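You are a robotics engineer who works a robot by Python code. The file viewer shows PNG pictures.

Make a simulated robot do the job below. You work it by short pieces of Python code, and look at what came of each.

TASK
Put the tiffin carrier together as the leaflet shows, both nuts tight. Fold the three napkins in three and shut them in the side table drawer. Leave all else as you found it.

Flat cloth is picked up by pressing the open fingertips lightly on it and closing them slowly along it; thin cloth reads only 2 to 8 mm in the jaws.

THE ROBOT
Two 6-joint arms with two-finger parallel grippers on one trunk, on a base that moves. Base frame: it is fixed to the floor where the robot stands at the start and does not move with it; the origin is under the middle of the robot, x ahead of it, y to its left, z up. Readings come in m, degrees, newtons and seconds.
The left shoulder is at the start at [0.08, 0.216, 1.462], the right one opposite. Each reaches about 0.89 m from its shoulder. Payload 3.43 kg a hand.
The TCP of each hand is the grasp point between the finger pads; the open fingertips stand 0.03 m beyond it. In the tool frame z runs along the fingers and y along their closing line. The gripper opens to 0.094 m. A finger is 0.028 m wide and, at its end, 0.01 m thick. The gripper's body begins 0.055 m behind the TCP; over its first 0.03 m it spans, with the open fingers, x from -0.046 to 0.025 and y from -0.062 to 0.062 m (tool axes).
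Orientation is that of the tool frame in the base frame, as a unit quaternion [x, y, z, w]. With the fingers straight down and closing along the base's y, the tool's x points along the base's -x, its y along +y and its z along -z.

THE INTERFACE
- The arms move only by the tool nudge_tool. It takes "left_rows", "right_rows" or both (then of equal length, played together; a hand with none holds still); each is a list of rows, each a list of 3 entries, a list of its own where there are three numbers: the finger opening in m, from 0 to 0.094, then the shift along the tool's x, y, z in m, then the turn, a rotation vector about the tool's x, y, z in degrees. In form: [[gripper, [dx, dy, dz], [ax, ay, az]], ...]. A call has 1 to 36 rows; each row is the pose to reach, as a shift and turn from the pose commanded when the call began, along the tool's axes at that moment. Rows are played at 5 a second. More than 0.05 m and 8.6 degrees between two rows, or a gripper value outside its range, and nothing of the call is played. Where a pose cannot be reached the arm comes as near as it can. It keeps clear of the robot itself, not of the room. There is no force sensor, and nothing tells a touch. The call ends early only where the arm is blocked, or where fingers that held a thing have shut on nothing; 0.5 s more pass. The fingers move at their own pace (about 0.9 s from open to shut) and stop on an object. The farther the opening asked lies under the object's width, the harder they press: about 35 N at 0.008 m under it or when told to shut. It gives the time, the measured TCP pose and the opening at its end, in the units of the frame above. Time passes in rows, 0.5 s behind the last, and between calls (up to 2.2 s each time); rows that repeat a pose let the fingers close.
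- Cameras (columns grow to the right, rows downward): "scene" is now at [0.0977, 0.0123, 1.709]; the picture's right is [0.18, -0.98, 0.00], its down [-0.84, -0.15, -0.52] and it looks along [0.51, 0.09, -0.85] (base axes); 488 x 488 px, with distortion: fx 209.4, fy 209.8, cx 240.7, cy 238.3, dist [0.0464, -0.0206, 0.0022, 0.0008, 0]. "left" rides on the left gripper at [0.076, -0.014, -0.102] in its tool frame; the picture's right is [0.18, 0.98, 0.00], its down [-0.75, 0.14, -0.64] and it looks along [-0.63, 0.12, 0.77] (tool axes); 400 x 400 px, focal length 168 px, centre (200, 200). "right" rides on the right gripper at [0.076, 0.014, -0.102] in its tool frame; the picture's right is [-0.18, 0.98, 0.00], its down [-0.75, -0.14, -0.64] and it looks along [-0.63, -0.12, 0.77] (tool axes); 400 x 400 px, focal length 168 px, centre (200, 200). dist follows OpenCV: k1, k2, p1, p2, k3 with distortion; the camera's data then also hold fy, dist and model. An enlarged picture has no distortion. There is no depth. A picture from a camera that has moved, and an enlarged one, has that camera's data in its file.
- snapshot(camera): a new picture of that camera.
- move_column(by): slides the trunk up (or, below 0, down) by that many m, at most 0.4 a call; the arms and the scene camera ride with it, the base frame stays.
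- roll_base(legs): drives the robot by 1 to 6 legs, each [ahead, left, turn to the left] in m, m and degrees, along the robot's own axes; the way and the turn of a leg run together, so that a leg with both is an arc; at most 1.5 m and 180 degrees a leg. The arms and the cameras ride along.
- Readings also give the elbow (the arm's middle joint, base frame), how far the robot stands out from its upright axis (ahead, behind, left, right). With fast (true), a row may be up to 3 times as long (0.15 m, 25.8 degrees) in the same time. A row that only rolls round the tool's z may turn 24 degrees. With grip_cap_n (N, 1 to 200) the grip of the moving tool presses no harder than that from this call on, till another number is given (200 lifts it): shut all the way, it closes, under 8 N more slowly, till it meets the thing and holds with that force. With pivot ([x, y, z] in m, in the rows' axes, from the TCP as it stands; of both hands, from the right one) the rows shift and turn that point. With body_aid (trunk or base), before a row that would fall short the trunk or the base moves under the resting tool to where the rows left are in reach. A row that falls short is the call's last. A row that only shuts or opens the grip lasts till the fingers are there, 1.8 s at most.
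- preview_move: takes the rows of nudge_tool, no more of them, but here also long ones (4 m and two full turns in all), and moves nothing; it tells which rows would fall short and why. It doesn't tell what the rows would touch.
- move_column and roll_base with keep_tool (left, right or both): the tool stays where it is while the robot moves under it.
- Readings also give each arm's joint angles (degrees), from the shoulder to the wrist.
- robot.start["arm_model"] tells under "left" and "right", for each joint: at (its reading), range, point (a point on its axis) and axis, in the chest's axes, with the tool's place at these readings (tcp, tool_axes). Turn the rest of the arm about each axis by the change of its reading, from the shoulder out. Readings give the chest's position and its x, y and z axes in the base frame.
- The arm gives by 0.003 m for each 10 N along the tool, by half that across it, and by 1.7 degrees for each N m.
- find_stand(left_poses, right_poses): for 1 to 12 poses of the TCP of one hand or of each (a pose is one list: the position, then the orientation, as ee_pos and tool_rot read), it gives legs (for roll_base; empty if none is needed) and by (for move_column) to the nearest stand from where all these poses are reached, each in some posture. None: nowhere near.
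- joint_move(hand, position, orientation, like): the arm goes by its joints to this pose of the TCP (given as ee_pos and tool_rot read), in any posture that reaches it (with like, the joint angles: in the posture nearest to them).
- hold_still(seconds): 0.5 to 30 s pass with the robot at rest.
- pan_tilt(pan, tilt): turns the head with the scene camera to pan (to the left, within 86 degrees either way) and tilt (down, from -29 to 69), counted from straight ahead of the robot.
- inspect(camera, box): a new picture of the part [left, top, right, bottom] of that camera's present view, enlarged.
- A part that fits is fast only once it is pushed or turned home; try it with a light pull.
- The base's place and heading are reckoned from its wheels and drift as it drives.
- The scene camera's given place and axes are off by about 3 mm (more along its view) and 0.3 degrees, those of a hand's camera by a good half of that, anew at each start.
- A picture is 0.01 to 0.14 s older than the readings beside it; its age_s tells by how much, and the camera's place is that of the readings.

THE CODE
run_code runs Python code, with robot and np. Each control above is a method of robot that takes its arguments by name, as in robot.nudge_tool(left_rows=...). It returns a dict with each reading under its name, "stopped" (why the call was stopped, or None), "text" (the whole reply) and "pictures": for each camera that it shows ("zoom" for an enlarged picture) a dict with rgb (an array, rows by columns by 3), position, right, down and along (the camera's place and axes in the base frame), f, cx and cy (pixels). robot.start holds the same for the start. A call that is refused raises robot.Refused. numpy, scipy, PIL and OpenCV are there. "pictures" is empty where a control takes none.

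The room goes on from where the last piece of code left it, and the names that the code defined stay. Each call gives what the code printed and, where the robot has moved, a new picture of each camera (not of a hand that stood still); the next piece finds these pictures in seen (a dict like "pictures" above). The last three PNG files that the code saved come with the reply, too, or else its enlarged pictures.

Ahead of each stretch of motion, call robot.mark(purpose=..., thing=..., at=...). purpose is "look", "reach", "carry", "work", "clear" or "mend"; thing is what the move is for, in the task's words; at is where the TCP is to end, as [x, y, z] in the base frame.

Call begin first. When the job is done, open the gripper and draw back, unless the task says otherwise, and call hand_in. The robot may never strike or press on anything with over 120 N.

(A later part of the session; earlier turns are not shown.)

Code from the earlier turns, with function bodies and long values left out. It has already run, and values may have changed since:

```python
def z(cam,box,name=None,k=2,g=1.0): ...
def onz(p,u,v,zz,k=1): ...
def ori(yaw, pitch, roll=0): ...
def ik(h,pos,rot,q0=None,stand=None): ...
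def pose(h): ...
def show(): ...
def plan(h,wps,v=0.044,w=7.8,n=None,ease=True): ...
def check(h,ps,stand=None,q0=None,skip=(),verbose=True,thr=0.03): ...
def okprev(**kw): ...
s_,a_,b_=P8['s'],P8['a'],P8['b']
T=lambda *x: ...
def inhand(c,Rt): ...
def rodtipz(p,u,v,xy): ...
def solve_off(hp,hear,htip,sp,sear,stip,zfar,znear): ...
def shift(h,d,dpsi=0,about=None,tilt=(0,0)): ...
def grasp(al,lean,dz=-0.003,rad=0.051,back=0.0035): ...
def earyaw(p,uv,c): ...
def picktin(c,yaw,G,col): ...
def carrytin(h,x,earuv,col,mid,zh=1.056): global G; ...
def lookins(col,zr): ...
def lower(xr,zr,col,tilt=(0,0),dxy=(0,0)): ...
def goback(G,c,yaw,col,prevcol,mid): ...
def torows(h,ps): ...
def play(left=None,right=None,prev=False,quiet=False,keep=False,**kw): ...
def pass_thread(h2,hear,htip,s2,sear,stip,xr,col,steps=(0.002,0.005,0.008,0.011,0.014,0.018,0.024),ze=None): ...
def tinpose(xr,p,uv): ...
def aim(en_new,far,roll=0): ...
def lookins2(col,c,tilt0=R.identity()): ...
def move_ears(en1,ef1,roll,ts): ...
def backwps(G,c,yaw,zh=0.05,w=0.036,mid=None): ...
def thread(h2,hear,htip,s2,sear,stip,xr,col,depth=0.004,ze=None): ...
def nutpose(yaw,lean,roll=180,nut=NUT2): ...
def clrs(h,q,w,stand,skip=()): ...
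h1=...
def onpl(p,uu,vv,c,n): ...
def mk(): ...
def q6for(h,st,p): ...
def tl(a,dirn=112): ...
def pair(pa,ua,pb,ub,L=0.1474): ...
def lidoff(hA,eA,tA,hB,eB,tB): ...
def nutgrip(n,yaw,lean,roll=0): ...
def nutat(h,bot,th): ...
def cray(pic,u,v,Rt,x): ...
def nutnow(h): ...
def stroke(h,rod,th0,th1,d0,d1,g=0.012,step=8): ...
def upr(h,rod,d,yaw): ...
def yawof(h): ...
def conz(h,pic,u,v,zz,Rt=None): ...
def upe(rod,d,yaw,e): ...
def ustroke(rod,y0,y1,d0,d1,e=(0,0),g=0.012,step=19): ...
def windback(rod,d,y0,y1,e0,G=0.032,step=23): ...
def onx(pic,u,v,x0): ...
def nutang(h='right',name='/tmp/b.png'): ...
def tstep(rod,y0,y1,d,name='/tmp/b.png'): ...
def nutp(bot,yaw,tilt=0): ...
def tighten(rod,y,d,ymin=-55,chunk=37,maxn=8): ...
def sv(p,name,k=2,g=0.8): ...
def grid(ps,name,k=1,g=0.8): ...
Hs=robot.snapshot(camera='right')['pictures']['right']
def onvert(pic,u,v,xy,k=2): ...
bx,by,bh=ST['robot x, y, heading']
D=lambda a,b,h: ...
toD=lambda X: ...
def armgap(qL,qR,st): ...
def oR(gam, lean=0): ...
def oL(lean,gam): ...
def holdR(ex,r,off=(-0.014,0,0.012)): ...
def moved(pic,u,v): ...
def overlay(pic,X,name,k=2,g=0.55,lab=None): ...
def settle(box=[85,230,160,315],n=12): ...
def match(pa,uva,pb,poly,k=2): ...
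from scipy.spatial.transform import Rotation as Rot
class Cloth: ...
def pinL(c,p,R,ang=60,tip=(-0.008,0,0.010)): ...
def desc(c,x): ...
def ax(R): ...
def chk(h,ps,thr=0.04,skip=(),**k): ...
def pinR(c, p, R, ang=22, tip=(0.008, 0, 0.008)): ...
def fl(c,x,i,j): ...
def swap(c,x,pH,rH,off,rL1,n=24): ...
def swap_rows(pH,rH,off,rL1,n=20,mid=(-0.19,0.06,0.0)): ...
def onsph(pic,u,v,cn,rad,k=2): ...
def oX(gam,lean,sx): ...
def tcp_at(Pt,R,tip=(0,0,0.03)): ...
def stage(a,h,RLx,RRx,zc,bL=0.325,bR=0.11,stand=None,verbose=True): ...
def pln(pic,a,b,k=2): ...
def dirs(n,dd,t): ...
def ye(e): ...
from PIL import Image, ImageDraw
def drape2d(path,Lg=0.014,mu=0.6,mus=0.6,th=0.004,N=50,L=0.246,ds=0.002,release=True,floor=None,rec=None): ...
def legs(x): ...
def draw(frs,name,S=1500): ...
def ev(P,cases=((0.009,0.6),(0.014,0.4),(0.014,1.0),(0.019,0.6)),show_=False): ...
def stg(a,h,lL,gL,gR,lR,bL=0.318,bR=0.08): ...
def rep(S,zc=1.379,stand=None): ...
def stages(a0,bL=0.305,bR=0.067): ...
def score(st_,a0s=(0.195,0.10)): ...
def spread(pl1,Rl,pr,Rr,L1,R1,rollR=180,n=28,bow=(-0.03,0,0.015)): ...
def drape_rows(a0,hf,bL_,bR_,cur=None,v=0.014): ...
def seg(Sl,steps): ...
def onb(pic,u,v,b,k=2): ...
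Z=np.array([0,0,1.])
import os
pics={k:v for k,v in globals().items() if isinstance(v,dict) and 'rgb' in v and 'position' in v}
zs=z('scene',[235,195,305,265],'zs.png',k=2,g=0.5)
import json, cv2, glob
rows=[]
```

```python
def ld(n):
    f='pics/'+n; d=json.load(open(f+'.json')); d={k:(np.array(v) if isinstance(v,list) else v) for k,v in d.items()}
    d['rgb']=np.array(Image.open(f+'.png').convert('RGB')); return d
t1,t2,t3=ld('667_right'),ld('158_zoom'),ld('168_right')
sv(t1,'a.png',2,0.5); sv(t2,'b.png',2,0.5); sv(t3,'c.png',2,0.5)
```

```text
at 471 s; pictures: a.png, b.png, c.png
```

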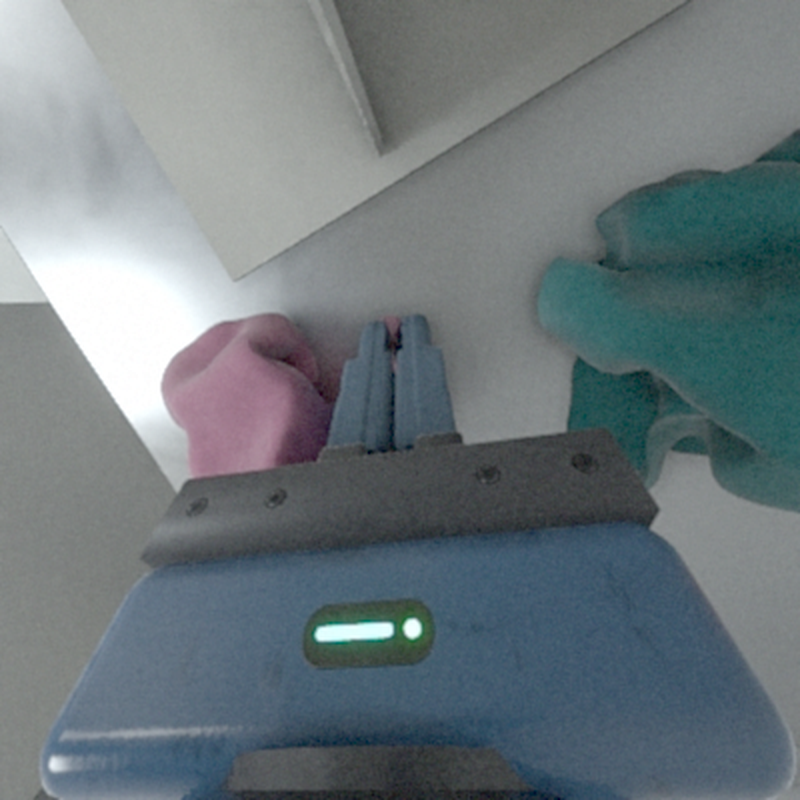

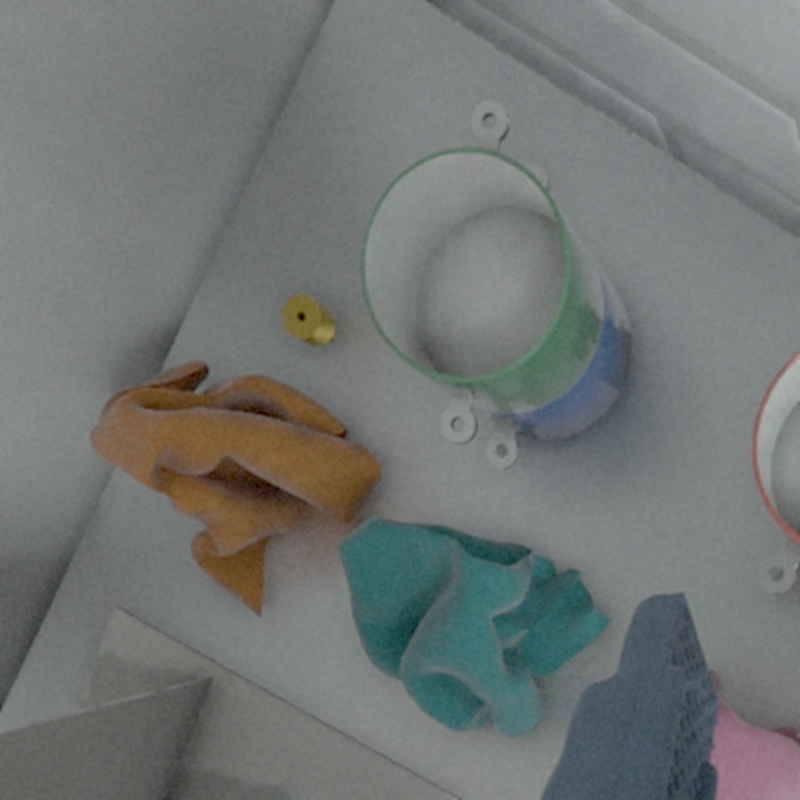

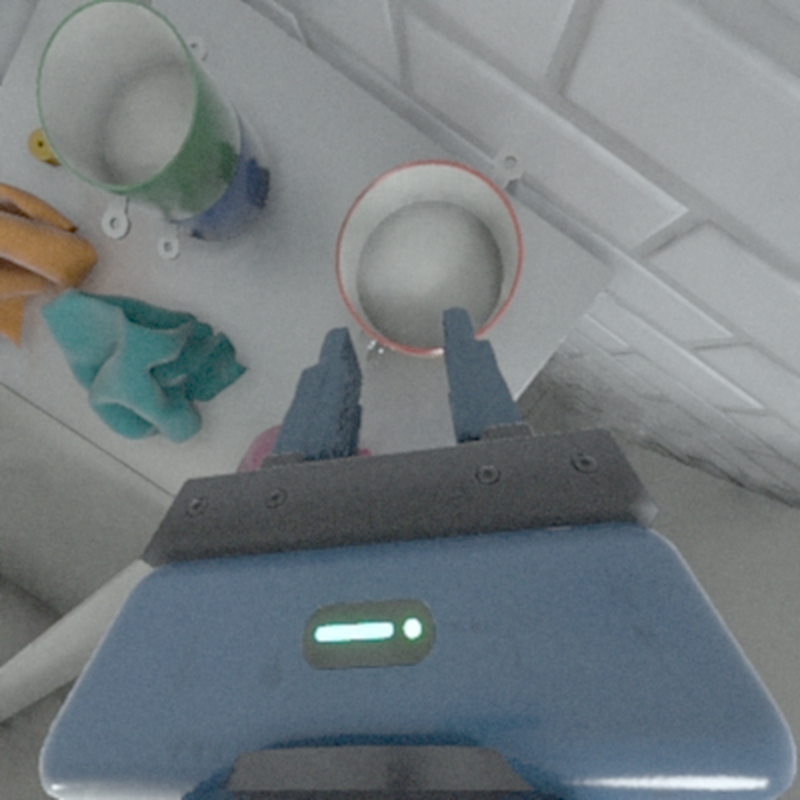

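```python
ZT=0.8185
for nm,pic,pts in (('t2',t2,[(608,621),(578,572),(545,675),(553,560),(510,640)]),('t3',t3,[(246,370),(222,333),(200,402)]),('scene',zs,[(807,752),(800,716),(760,766)])):
    print(nm,[tuple(np.round(onz(pic,u,v,ZT+0.004,2)[:2],3).tolist()) for u,v in pts])
print('orange',[tuple(np.round(onz(t2,u,v,ZT+0.004,2)[:2],3).tolist()) for u,v in [(260,615),(195,560),(265,540)]],[tuple(np.round(onz(h1,u,v,ZT+0.004,2)[:2],3).tolist()) for u,v in [(143,640),(135,600),(175,612)]])
def rep1(h,p,R,zc,w=0.05,skip=(),q0=None,stand=None,thr=0.05):
    st_=stand or (bx,by,bh,zc); q,e=ik(h,np.array(p),R,q0=q0,stand=st_)
    c={k:round(v,3) for k,v in clrs(h,q,w,st_,skip).items() if v<thr}
    return np.round(q),round(e,3),c
for zc in (1.35,1.38,1.42):
    for yaw,lean in ((90,22),(75,25),(60,25),(180,22)):
        print(zc,yaw,lean,*rep1('right',[1.135,0.085,0.85],ori(yaw,lean,0),zc,skip=('table','teal')))
```

```text
t2 [(1.151, 0.101), (1.163, 0.135), (1.098, 0.112), (1.159, 0.152), (1.1, 0.144)]
t3 [(1.149, 0.1), (1.159, 0.139), (1.095, 0.114)]
scene [(1.152, 0.1), (1.16, 0.114), (1.134, 0.102)]
orange [(1.003, 0.29), (1.003, 0.348), (1.046, 0.316)] [(1.004, 0.291), (0.996, 0.315), (1.024, 0.304)]
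1.35 90 22 [ 44.  22.   0.  76.  14. -82. -41.] 0.0 {}
1.35 75 25 [ 42.  19.   0.  81.  10. -77. -24.] 0.0 {}
1.35 60 25 [ 39.  18.   0.  82.   3. -75.  -7.] 0.0 {'fore-leaf': 0.037}
1.35 180 22 [  44.   48.    0.   31.   16.  -94. -132.] 0.0 {}
1.38 90 22 [ 44.  22.   0.  71.  15. -77. -42.] 0.0 {}
1.38 75 25 [ 42.  19.   0.  75.  10. -71. -25.] 0.0 {}
1.38 60 25 [ 39.  18.   0.  77.   3. -70.  -7.] 0.0 {'fore-leaf': 0.033}
1.38 180 22 [  44.   55.    0.   12.   16.  -82. -136.] 0.004 {}
1.42 90 22 [ 44.  23.   0.  62.  15. -69. -44.] 0.0 {}
1.42 75 25 [ 42.  20.   0.  67.  11. -64. -27.] 0.0 {}
1.42 60 25 [ 39.  19.   0.  69.   3. -62.  -7.] 0.0 {'fore-leaf': 0.028}
1.42 180 22 [  44.   51.    0.   12.   17.  -76. -137.] 0.019 {}
at 471 s; pictures: none, as the robot has not moved
```

```python
st=(bx,by,bh,1.3497)
eA=np.array([np.cos(np.radians(75)),np.sin(np.radians(75)),0]); eB=np.array([-eA[1],eA[0],0])
Pc=np.array([1.151,0.100,ZT]); rT=ori(75,22,0)
tipT=Pc+eB*0.017+eA*0.014   # fingertip midpoint on the table
pT=tipT+Z*0.0055-rT.apply([0,0,0.03]); print(pT)
pHov=pT-rT.apply([0,0,0.075])
wR=[(np.array([0.50,-0.01,0.95]),ori(105,32,0),0.03),(np.array([0.58,0.03,1.12]),ori(108,55,0),0.04),(np.array([0.78,0.09,1.205]),ori(96,62,0),0.05),(np.array([1.0,0.11,1.205]),ori(78,56,0),0.05),(np.array([1.125,0.10,1.09]),ori(72,36,0),0.05),(pHov,rT,0.05)]
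psR=plan('right',wR); n=len(psR); print(n)
wL=[(np.array([0.375,0.16,0.92]),oL(38,15),0.03),(np.array([0.35,0.04,0.99]),ori(32,52,180),0.045)]
psL=plan('left',wL); print(len(psL)); psL=psL+[psL[-1]]*(n-len(psL))
oR_=check('right',psR,thr=0.06); oL_=check('left',psL,thr=0.06)
print([armgap(a,b,st) for a,b in zip(oL_[0],oR_[0])][:12]); print(okprev(left=psL,right=psR))
```

```text
[1.1353 0.1071 0.8518]
28
19
right 28 rows, ik err 0.0 q end [ 41.  21.   0.  91.   9. -92. -22.] min [ -49.    6.    0.   87.  -19. -104.  -22.] max [ 41.  29.   0. 145.  13. -85.  44.] step 10.0
   near: {('hand', 'teal'): (0.01, 27), ('fore', 'leaf'): (0.027, 25)}
left 28 rows, ik err 0.0 q end [  24.    8.    0.  111.   54. -104.  116.] min [   7.    8.    0.   63.   32. -104.   -2.] max [ 24.  28.   0. 111.  57. -78. 116.] step 10.0
   near: {}
[0.034, 0.064, 0.08, 0.099, 0.12, 0.144, 0.17, 0.195, 0.224, 0.256, 0.261, 0.261]
28 rows: every row is in reach
True
at 471 s; pictures: scene
```

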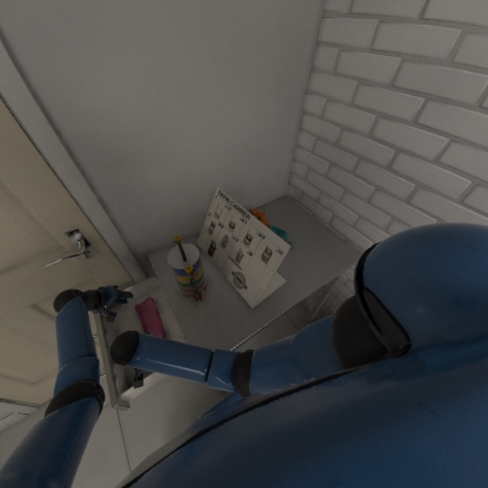

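```python
wR=[(np.array([0.50,-0.01,0.95]),ori(105,32,0),0.03),(np.array([0.58,0.04,1.12]),ori(108,53,0),0.04),(np.array([0.78,0.11,1.205]),ori(97,61,0),0.05),(np.array([1.0,0.11,1.205]),ori(82,55,0),0.05),(np.array([1.135,0.085,1.09]),ori(80,34,0),0.05),(pHov+np.array([0.005,-0.003,0]),rT,0.05)]
psR=plan('right',wR); n=len(psR)
psL=plan('left',wL); psL=psL+[psL[-1]]*(n-len(psL))
oR_=check('right',psR,thr=0.06)
if oR_[1]<1e-3 and min(v[0] for k,v in oR_[2].items() if k[1]!='teal')>0.04 and okprev(left=psL,right=psR):
    robot.mark(purpose='reach',thing='corner of the teal napkin',at=[float(v) for v in pT])
    r=play(left=psL,right=psR); show()
    zr=z('right',[110,40,300,230],'zr.png',k=2,g=0.5); zs=z('scene',[255,215,325,285],'zs.png',k=2,g=0.5)
```

```text
right 28 rows, ik err 0.0 q end [ 42.  21.   0.  91.   9. -92. -22.] min [ -49.    7.    0.   87.  -18. -107.  -23.] max [ 45.  30.   0. 141.  20. -85.  44.] step 10.0
   near: {('hand', 'teal'): (0.012, 27), ('hand', 'handle'): (0.057, 8), ('fore', 'leaf'): (0.034, 26)}
at 471 s; pictures: none, as the robot has not moved
```

```python
rT=ori(82,21,0); pT=tipT+Z*0.0055-rT.apply([0,0,0.03]); pHov=pT-rT.apply([0,0,0.075])
wR[-2]=(np.array([1.14,0.08,1.09]),ori(84,33,0),0.05); wR[-1]=(pHov+np.array([0.006,0,0]),rT,0.05)
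psR=plan('right',wR); n=len(psR)
psL=plan('left',wL); psL=psL+[psL[-1]]*(n-len(psL))
oR_=check('right',psR,thr=0.06)
if oR_[1]<1e-3 and min(v[0] for k,v in oR_[2].items() if k[1]!='teal')>0.035 and okprev(left=psL,right=psR):
    robot.mark(purpose='reach',thing='corner of the teal napkin',at=[float(v) for v in pT])
    r=play(left=psL,right=psR); show()
    zr=z('right',[110,40,300,230],'zr.png',k=2,g=0.5); zs=z('scene',[255,215,325,285],'zs.png',k=2,g=0.5)
```

```text
right 28 rows, ik err 0.0 q end [ 43.  23.   0.  88.  11. -93. -30.] min [ -49.    7.    0.   87.  -18. -109.  -30.] max [ 46.  31.   0. 141.  23. -85.  44.] step 10.0
   near: {('hand', 'teal'): (0.014, 27), ('hand', 'handle'): (0.057, 8), ('fore', 'leaf'): (0.041, 26)}
28 rows: every row is in reach
left 28 rows; off mm [-0.3 -0.2 -0.3] deg [ 0.41  0.05 -0.27] w 0.0456
right 28 rows; off mm [-0.9  3.6  1.9] deg [-0.01 -0.14  0.3 ] w 0.0495
left [0.3497 0.0398 0.9897] z [ 0.67   0.419 -0.613] y [ 0.526 -0.851 -0.007] w 0.0456 q [24.0, 7.5, 0.0, 111.2, 54.0, -103.4, 115.7] elb [0.346, -0.311, 0.995]
right [1.1381 0.0843 0.9239] z [ 0.05   0.355 -0.934] y [-0.991  0.134 -0.002] w 0.0495 q [42.6, 23.8, 0.0, 87.8, 10.9, -93.4, -29.8] elb [0.93, -0.226, 1.033]
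base [0.6034, -0.4555, 92.9] chest [0.6035, -0.4546, 1.3497] out [0.55, 0.36, 0.43, 0.61] t 476.9
at 477 s; pictures: scene, right, left, zr.png, zs.png
```

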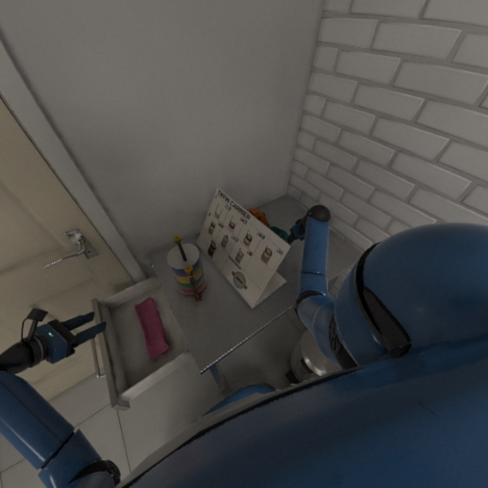

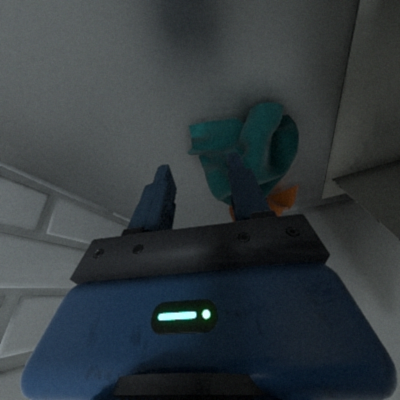

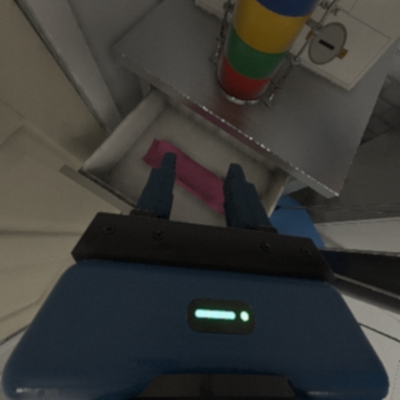

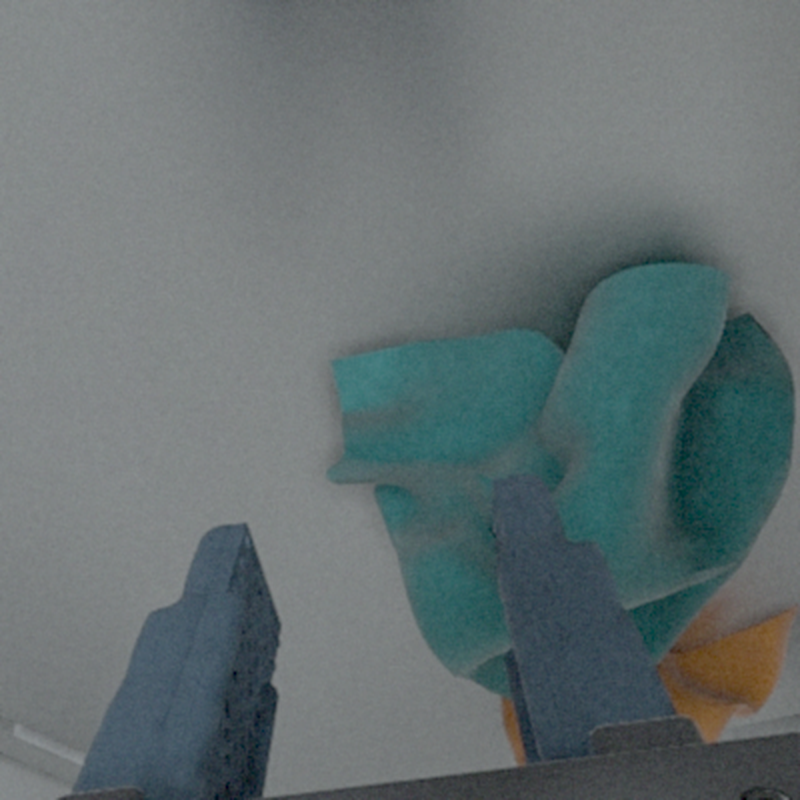

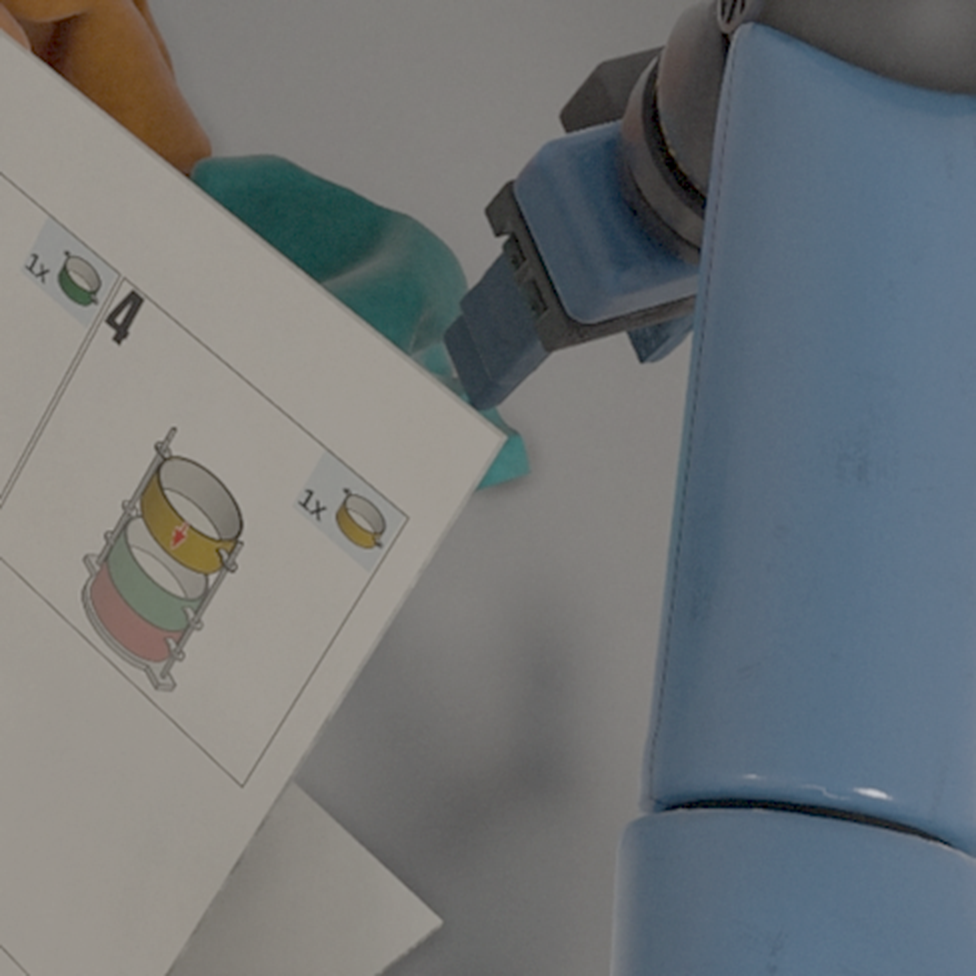

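```python
zr2=z('right',[175,100,255,180],'zr.png',k=2,g=0.45)
X,e=T((zr,331,361),(zs,529,476)); print(X,e)
X,e=T((zr,331,361),(t2,608,621)); print(X,e)
X,e=T((zr,328,474),(t2,578,572)); print('pleat',X,e)
for nm,(u,v) in dict(corner=(331,361),eB1=(420,341),eB2=(525,328),eB3=(565,352),eA1=(343,412),eA2=(345,455),heap=(540,425)).items():
    print(nm,np.round(conz('right',zr,u,v,ZT+0.004),4),np.round(onz(zr,u,v,ZT+0.004,2),4))
zs3=z('scene',[130,285,190,370],'zs.png',k=2,g=0.5)
```

```text
[1.1507 0.0985 0.8243] [0.00013952806713808547, 0.00013952806713824842]
[1.1512 0.1006 0.8219] [0.00033615011994204665, 0.0003361501199421145]
pleat [1.1642 0.1313 0.8304] [0.0002909801097966451, 0.0002909801097970094]
corner [1.1493 0.0972 0.8225] [1.1512 0.0999 0.8225]
eB1 [1.1251 0.0996 0.8225] [1.1268 0.1024 0.8225]
eB2 [1.098  0.1054 0.8225] [1.0996 0.1083 0.8225]
eB3 [1.0885 0.1165 0.8225] [1.0901 0.1194 0.8225]
eA1 [1.1521 0.1143 0.8225] [1.154  0.117  0.8225]
eA2 [1.1572 0.1299 0.8225] [1.1591 0.1328 0.8225]
heap [1.0978 0.1396 0.8225] [1.0995 0.1427 0.8225]
at 477 s; pictures: zr.png, zs.png
```

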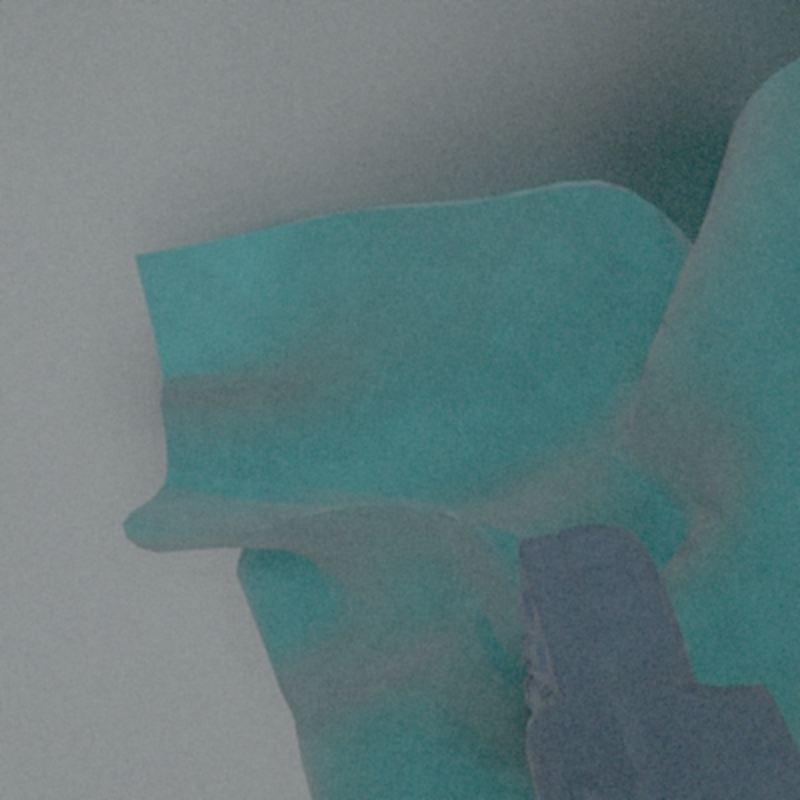

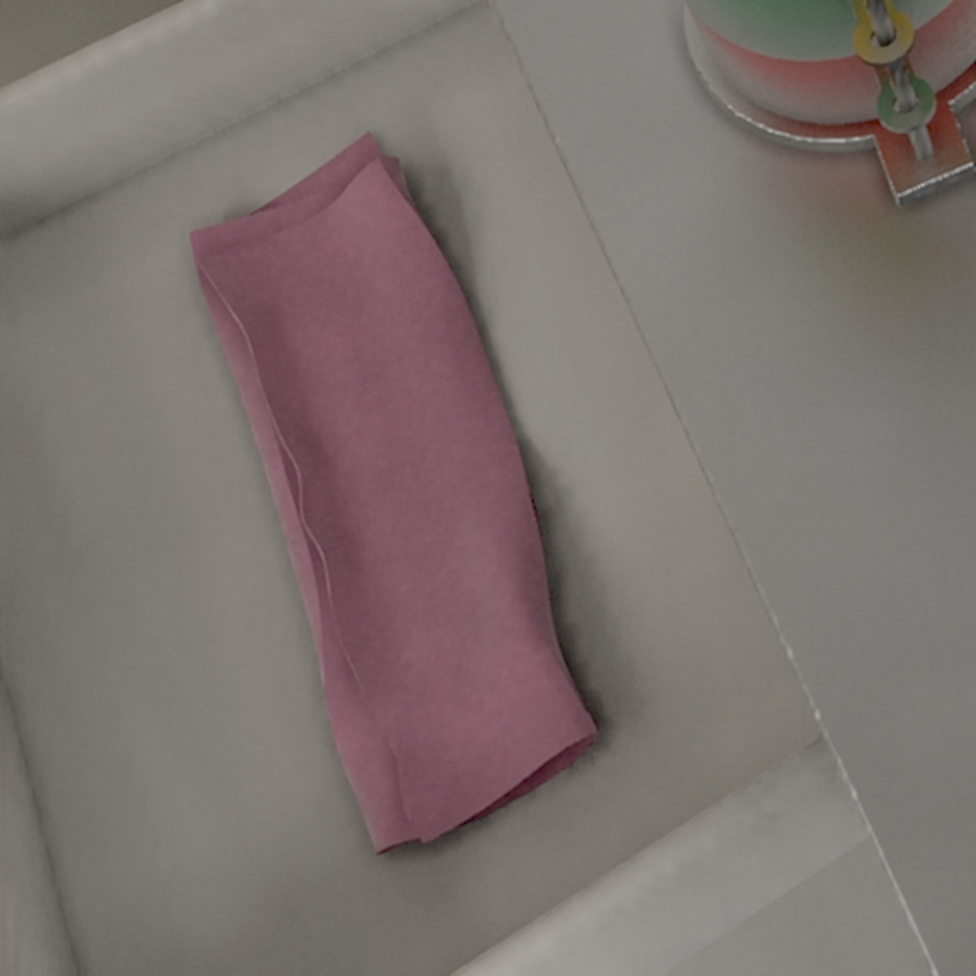

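```python
rT=ori(81,12,0)*Rot.from_euler('x',-4,degrees=True)
tipT=np.array([1.1385,0.1115,ZT+0.0052]); pT=tipT-rT.apply([0,0,0.03])
print([[np.round(pT+rT.apply([x,y,0.03]),4).tolist() for x in (0.014,-0.014)] for y in (0.018,-0.018)])
psR=plan('right',[(pT+Z*0.025,rT,0.037),(pT+Z*0.004,rT,0.037)],v=0.02)+[(pT,rT,0.037)]
o=check('right',psR,thr=0.05,skip=('teal','table'))
if o[1]<1e-3 and min(v[0] for k,v in o[2].items())>0.025:
    r=play(right=psR,keep=True)
    zr=z('right',[140,110,260,230],'zr.png',k=2,g=0.45); zs=z('scene',[270,225,310,265],'zs.png',k=2,g=0.5)
```

```text
[[[1.1186, 0.1005, 0.822], [1.1229, 0.1276, 0.8278]], [[1.1541, 0.0954, 0.8196], [1.1584, 0.1225, 0.8254]]]
right 6 rows, ik err 0.0 q end [ 41.  31.   0.  64.   9. -87. -29.] min [ 41.  26.   0.  64.   9. -94. -29.] max [ 42.  31.   0.  83.  10. -87. -28.] step 8.0
   near: {('fore', 'leaf'): (0.033, 2)}
right 6 rows; off mm [ 0.1 -0.   1.8] deg [0.41 0.01 0.16] w 0.0386
at 479 s; pictures: scene, right, zr.png, zs.png
```

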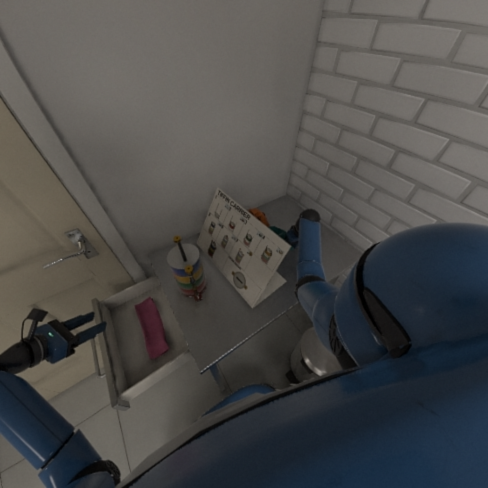

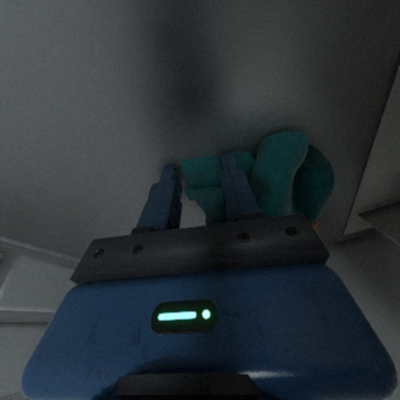

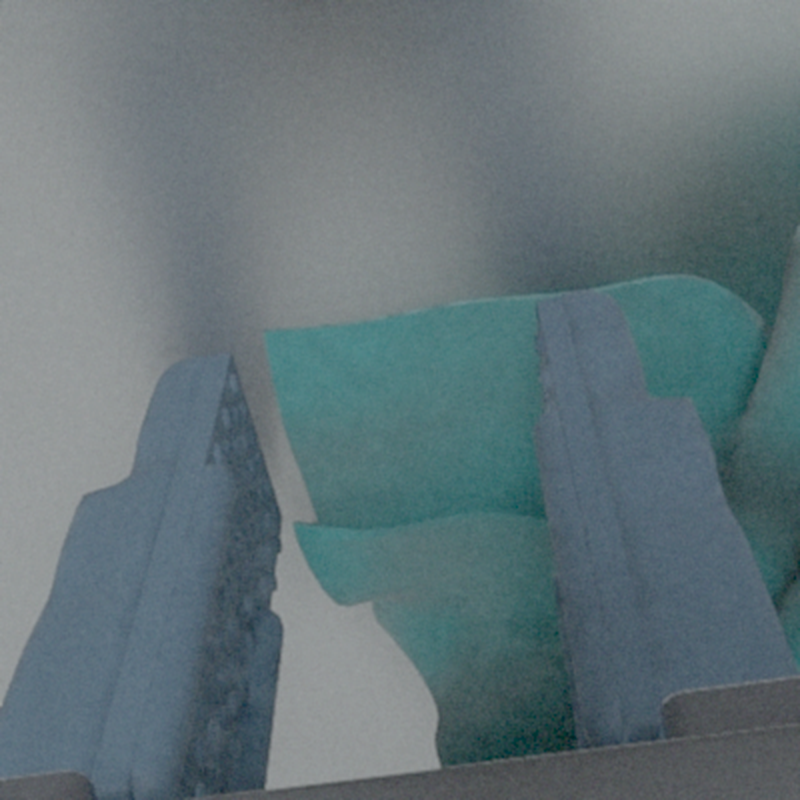

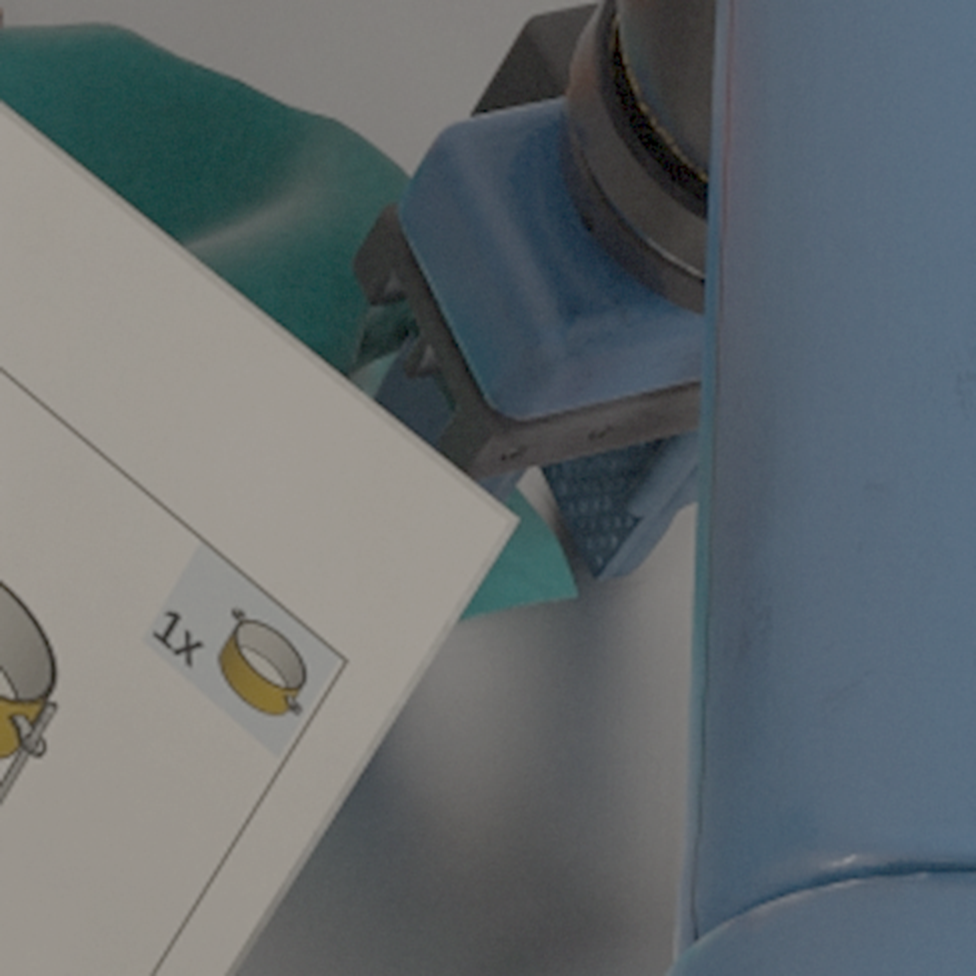

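```python
xh=rT.apply([1,0,0]); xh[2]=0; xh/=np.linalg.norm(xh)
ws=[0.032,0.027,0.022,0.017,0.012]
psR=[(pT+xh*0.004*min(1,(k+1)/3),rT,w) for k,w in enumerate(ws)]; psR.append((psR[-1][0],rT,0.0))
robot.mark(purpose='work',thing='pinch the corner of the teal napkin',at=[float(v) for v in psR[-1][0]])
r=play(right=psR,keep=True)
zr=z('right',[150,115,250,215],'zr.png',k=2,g=0.45)
```

```text
right 6 rows; off mm [-0.4 -0.8  1. ] deg [-0.01 -0.04  0.09] w 0.0043
at 485 s; pictures: scene, right, zr.png
```

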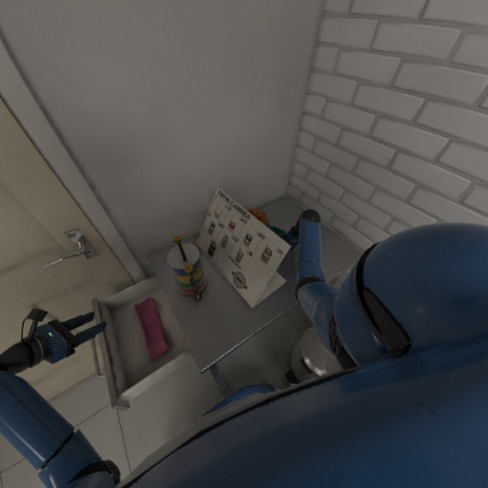

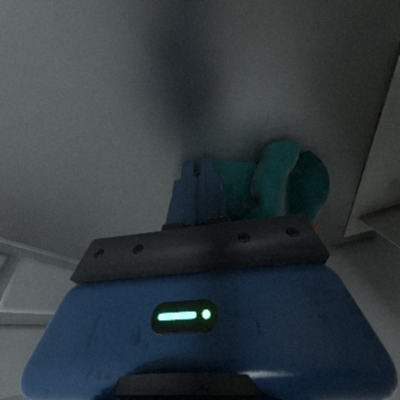

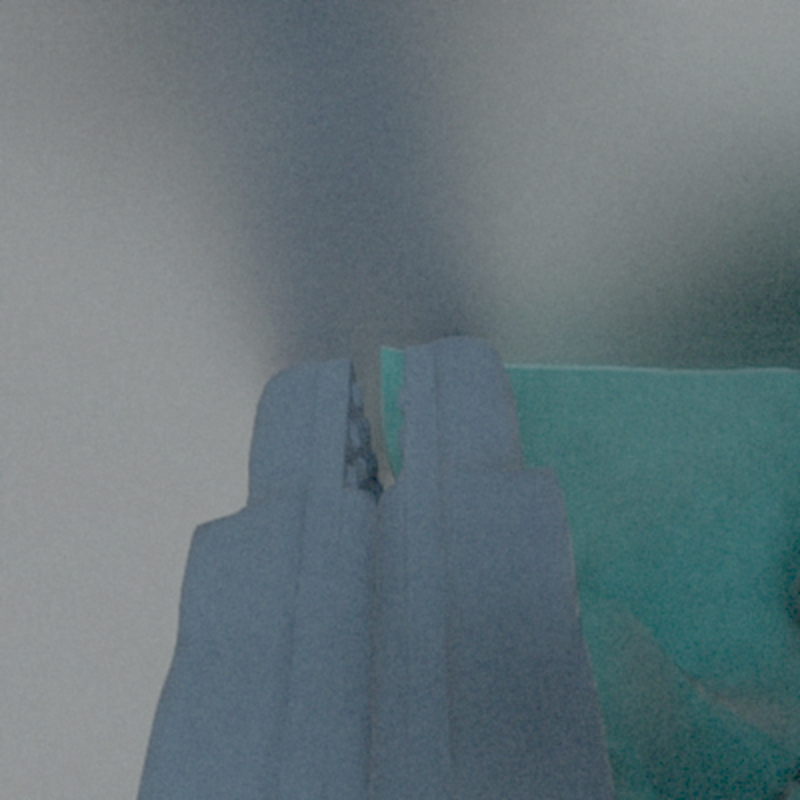

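```python
p0=psR[-1][0]
psR=[(p0+Z*h+np.array([0.004,0,0])*h/0.06,rT,0.0) for h in (0.006,0.018,0.038,0.06)]
robot.mark(purpose='carry',thing='teal napkin',at=[float(v) for v in psR[-1][0]])
r=play(right=psR); print(r['stopped'])
zr=z('right',[130,90,290,250],'zr.png',k=2,g=0.45); zs=z('scene',[265,210,320,265],'zs.png',k=2,g=0.5)
```

```text
right 4 rows; off mm [ 0.4 -0.5 -0.4] deg [-0.1  -0.09 -0.08] w 0.002
None
at 487 s; pictures: scene, right, zr.png, zs.png
```

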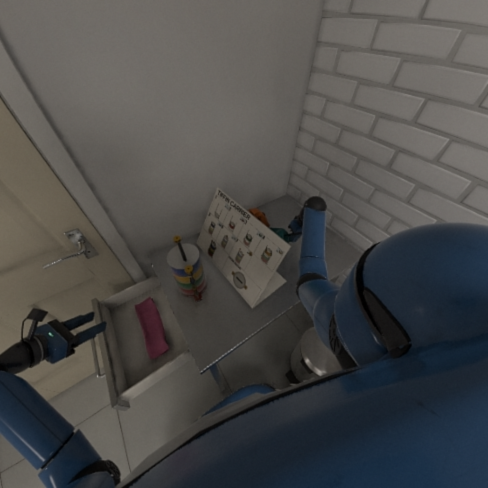

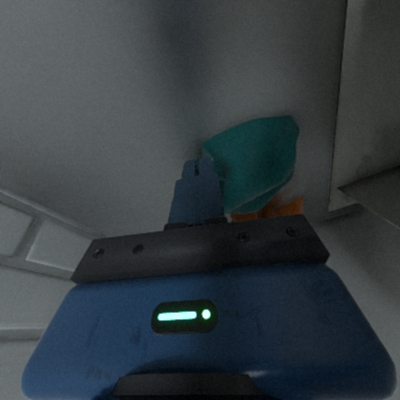

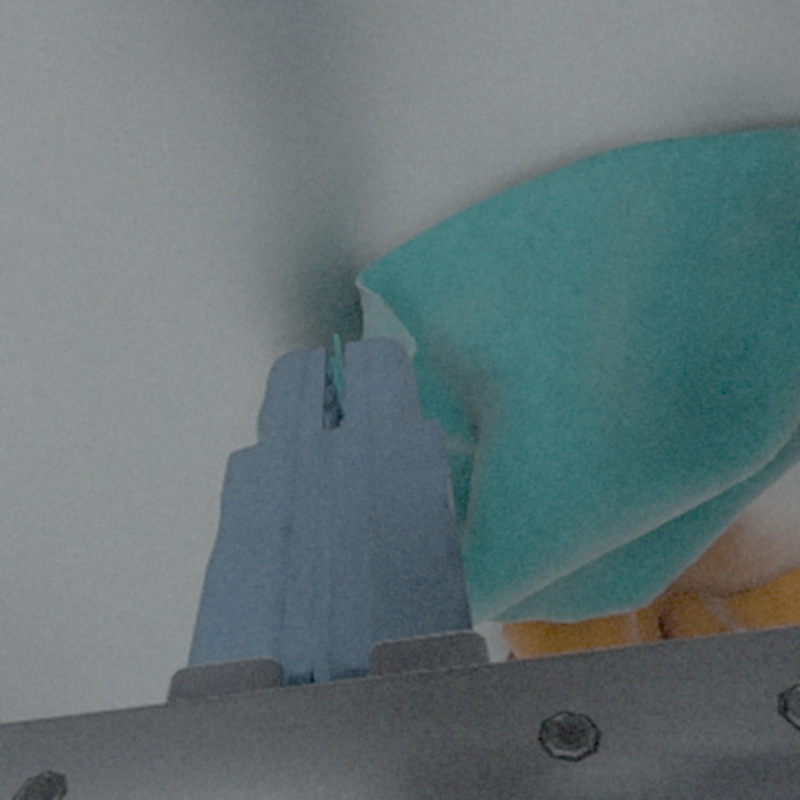

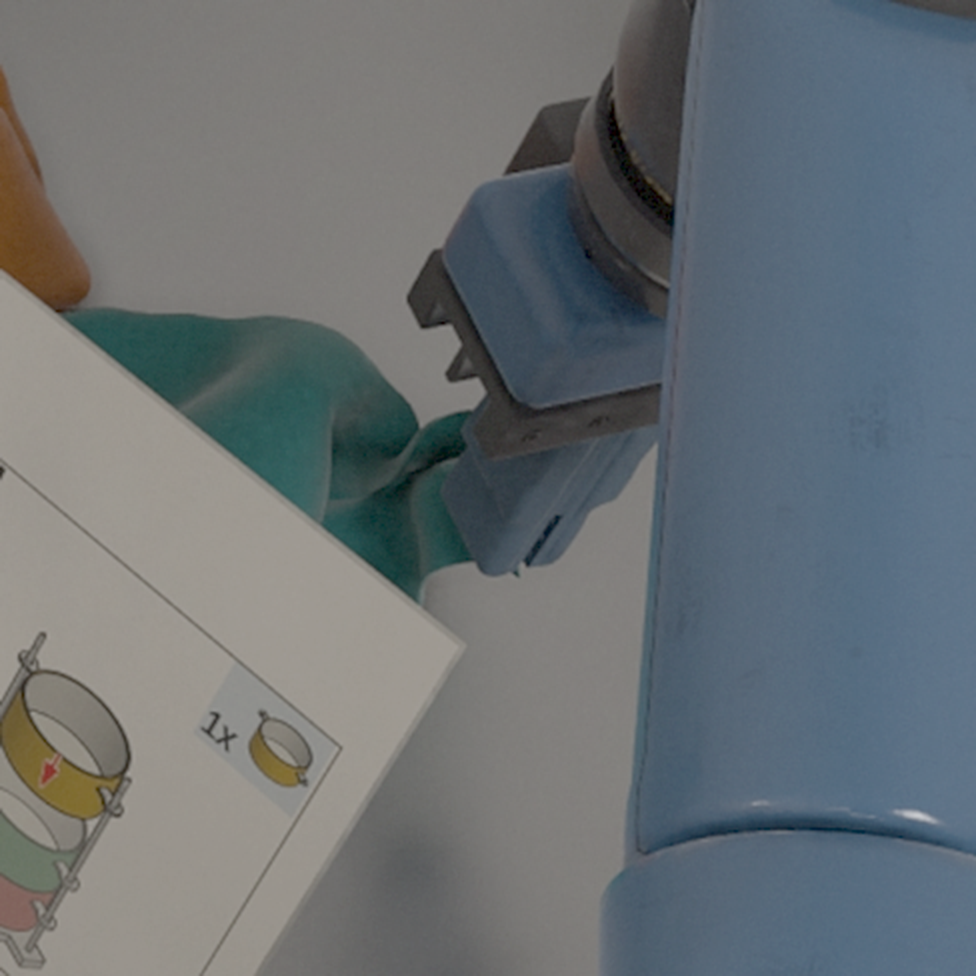

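```python
wR=[(np.array([1.15,0.10,1.10]),ori(85,34,-15),0.0),(np.array([1.135,0.095,1.31]),ori(90,68,-55),0.0),(np.array([1.07,0.09,1.46]),ori(96,84,-85),0.0),(np.array([0.87,0.10,1.49]),ori(112,86,-90),0.0),(np.array([0.63,0.07,1.47]),ori(132,82,-90),0.0),(np.array([0.49,0.07,1.37]),ori(143,72,-90),0.0),(np.array([0.47,0.08,1.155]),ori(145,50,-90),0.0)]
psR=plan('right',wR,v=0.04); print(len(psR))
oR_=check('right',psR,thr=0.06,skip=('teal',)); print(np.round(oR_[0][::3]))
qLw=ik('left',*pose('left'))[0]; print(min(armgap(qLw,b,st) for b in oR_[0]))
print([tuple(np.round(p[0][[0,2]],2)) for p in psR][10:30:2])
```

```text
39
right 39 rows, ik err 0.0 q end [ -29.   28.    0.  117.   18.  -97. -103.] min [ -29.   28.    0.   79.   10. -109. -103.] max [ 53.  57.   0. 138.  54. -94. -30.] step 7.0
   near: {('upper', 'leaf'): (0.049, 21), ('fore', 'leaf'): (0.033, 0)}
[[  42.   31.    0.   79.   10.  -99.  -30.]
 [  45.   32.    0.   97.   18. -106.  -38.]
 [  47.   35.    0.  110.   25. -106.  -49.]
 [  50.   38.    0.  116.   35. -102.  -62.]
 [  53.   44.    0.  117.   48.  -97.  -74.]
 [  52.   52.    0.  121.   52.  -94.  -85.]
 [  43.   56.    0.  127.   54.  -97.  -86.]
 [  29.   57.    0.  133.   49. -101.  -82.]
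 [  13.   57.    0.  137.   43. -106.  -80.]
 [  -6.   57.    0.  137.   35. -109.  -82.]
 [ -21.   51.    0.  131.   26. -105.  -89.]
 [ -26.   41.    0.  126.   25. -101.  -96.]
 [ -28.   31.    0.  120.   21.  -99. -102.]]
0.113
[(np.float64(1.14), np.float64(1.27)), (np.float64(1.13), np.float64(1.33)), (np.float64(1.11), np.float64(1.4)), (np.float64(1.07), np.float64(1.46)), (np.float64(0.99), np.float64(1.48)), (np.float64(0.91), np.float64(1.49)), (np.float64(0.83), np.float64(1.49)), (np.float64(0.76), np.float64(1.49)), (np.float64(0.68), np.float64(1.48)), (np.float64(0.6), np.float64(1.46))]
at 487 s; pictures: none, as the robot has not moved
```

```python
psR=plan('right',wR,n=36)
if okprev(right=psR):
    robot.mark(purpose='carry',thing='teal napkin',at=[float(v) for v in psR[-1][0]])
    r=play(right=psR); print(r['stopped']); show()
```

```text
36 rows: every row is in reach
right 36 rows; off mm [ 0.  -1.7  1.6] deg [0.41 0.11 0.15] w 0.002
None
left [0.3496 0.0398 0.9897] z [ 0.67   0.419 -0.613] y [ 0.526 -0.851 -0.007] w 0.0456 q [24.0, 7.5, 0.0, 111.2, 54.0, -103.4, 115.7] elb [0.346, -0.311, 0.995]
right [0.47   0.0783 1.1566] z [-0.63   0.442 -0.638] y [ 0.526 -0.362 -0.77 ] w 0.002 q [-28.7, 27.9, 0.0, 117.6, 17.8, -97.3, -103.4] elb [0.709, -0.192, 1.047]
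base [0.6034, -0.4555, 92.9] chest [0.6034, -0.4547, 1.3497] out [0.57, 0.36, 0.43, 0.33] t 494.8
at 495 s; pictures: scene, right
```

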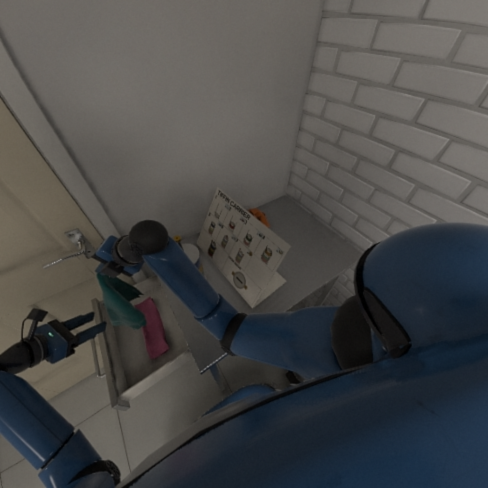

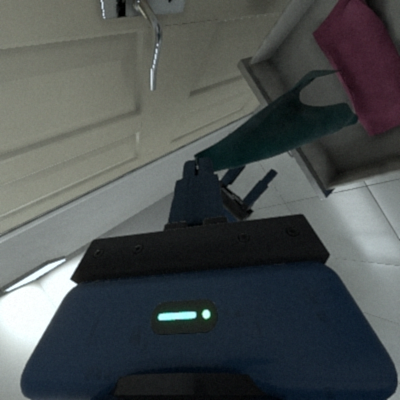

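```python
zl=z('left',[60,0,290,230],'zl.png',k=2,g=0.5)
zr=z('right',[185,20,375,210],'zr.png',k=2,g=0.45)
zs=z('scene',[80,255,165,340],'zs.png',k=2,g=0.5)
```

```text
at 498 s; pictures: zl.png, zr.png, zs.png
```

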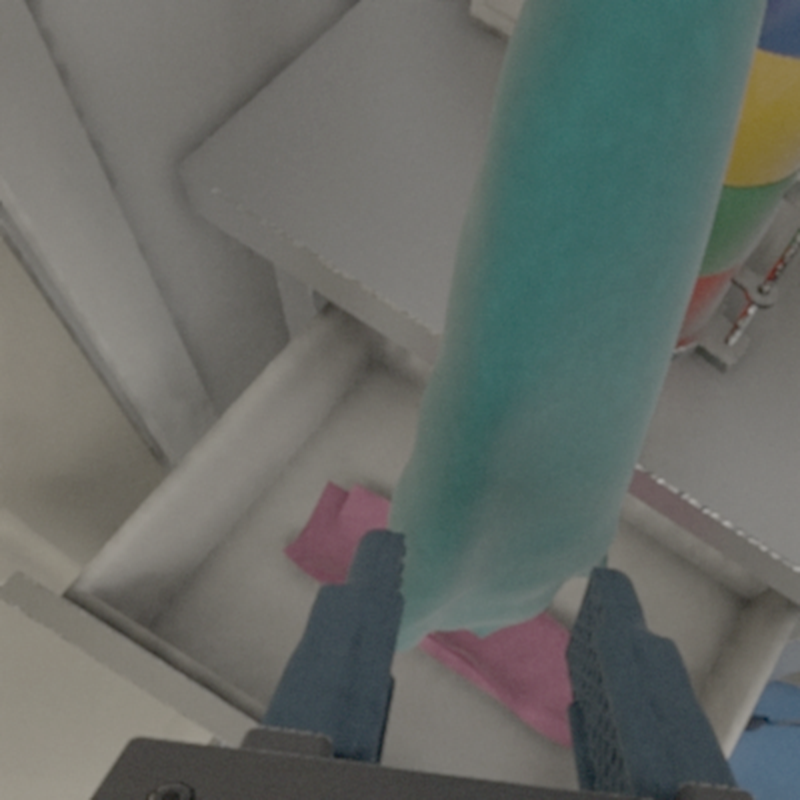

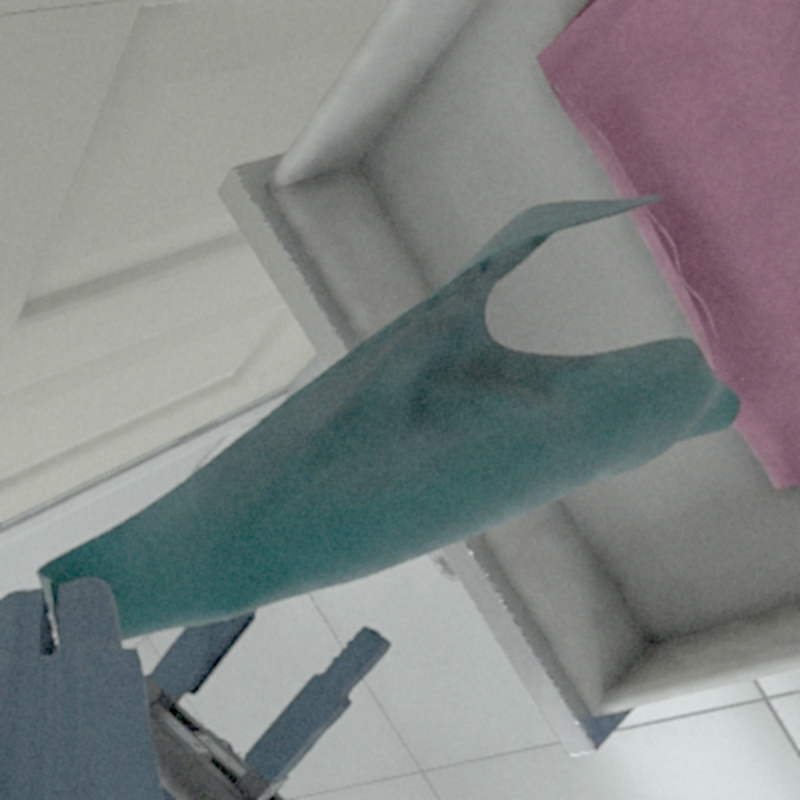

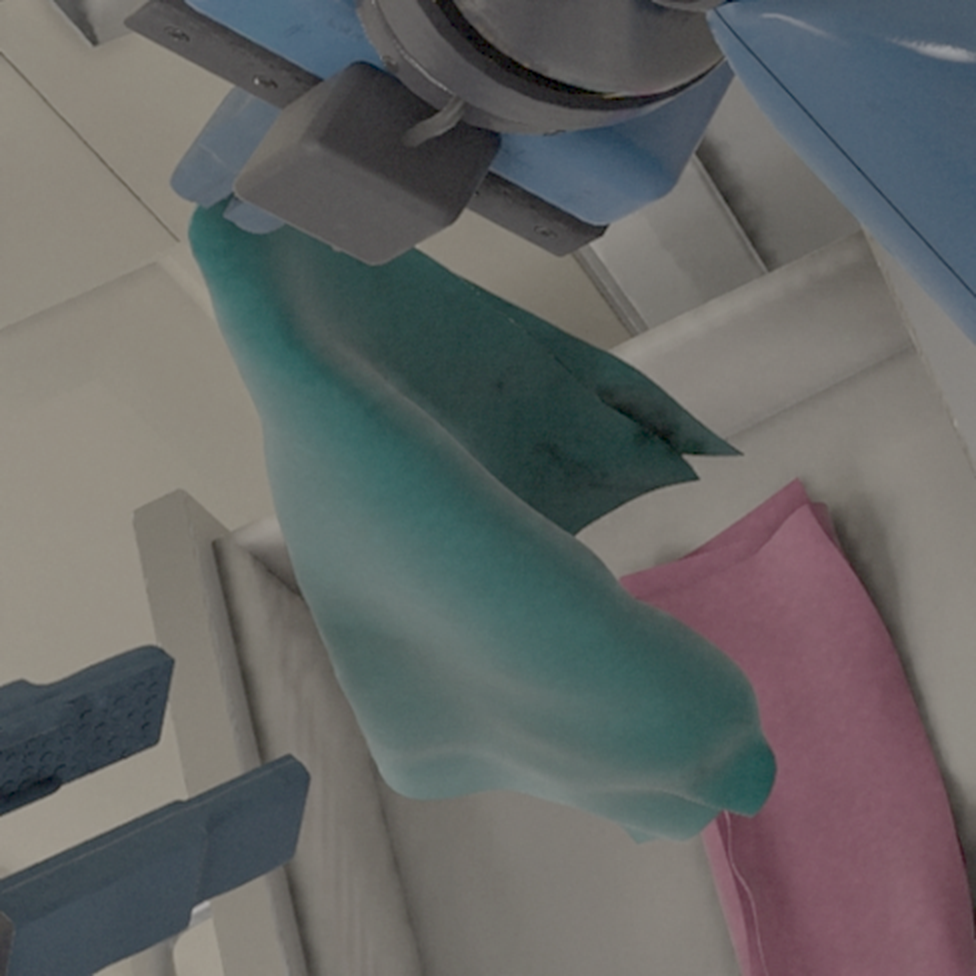

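```python
zs2=z('scene',[112,272,150,310],'zs.png',k=2,g=0.4)
zr2=z('right',[285,45,355,115],'zr.png',k=2,g=0.4)
L_=robot.snapshot(camera='left')['pictures']['left']; sv(L_,'l.png',2,0.5)
pr,Rr=pose('right'); hold=pr+Rr.apply([0.005,0,0.03]); print(hold)
print(onsph(zs,743,455,hold,0.225)[1],onsph(zs,743,455,hold,0.245)[1],onsph(zs,698,478,hold,0.225)[1],onsph(zs,698,478,hold,0.245)[1],onsph(zr,660,200,hold,0.24)[1])
print(T((zs,743,455),(zr,660,200)),T((zs,698,478),(zr,660,200)))
```

```text
[0.454  0.0957 1.1375]
[0.4977 0.1166 0.9177] [0.4937 0.1299 0.8981] [0.4834 0.1166 0.9154] [0.4791 0.1296 0.8961] [0.4847 0.1147 0.9002]
(array([0.4964, 0.1121, 0.9262]), [0.0030332118950530005, 0.0030332118950530634]) (array([0.487 , 0.114 , 0.9174]), [0.003162251712245508, 0.003162251712245446])
at 498 s; pictures: zs.png, zr.png, l.png
```

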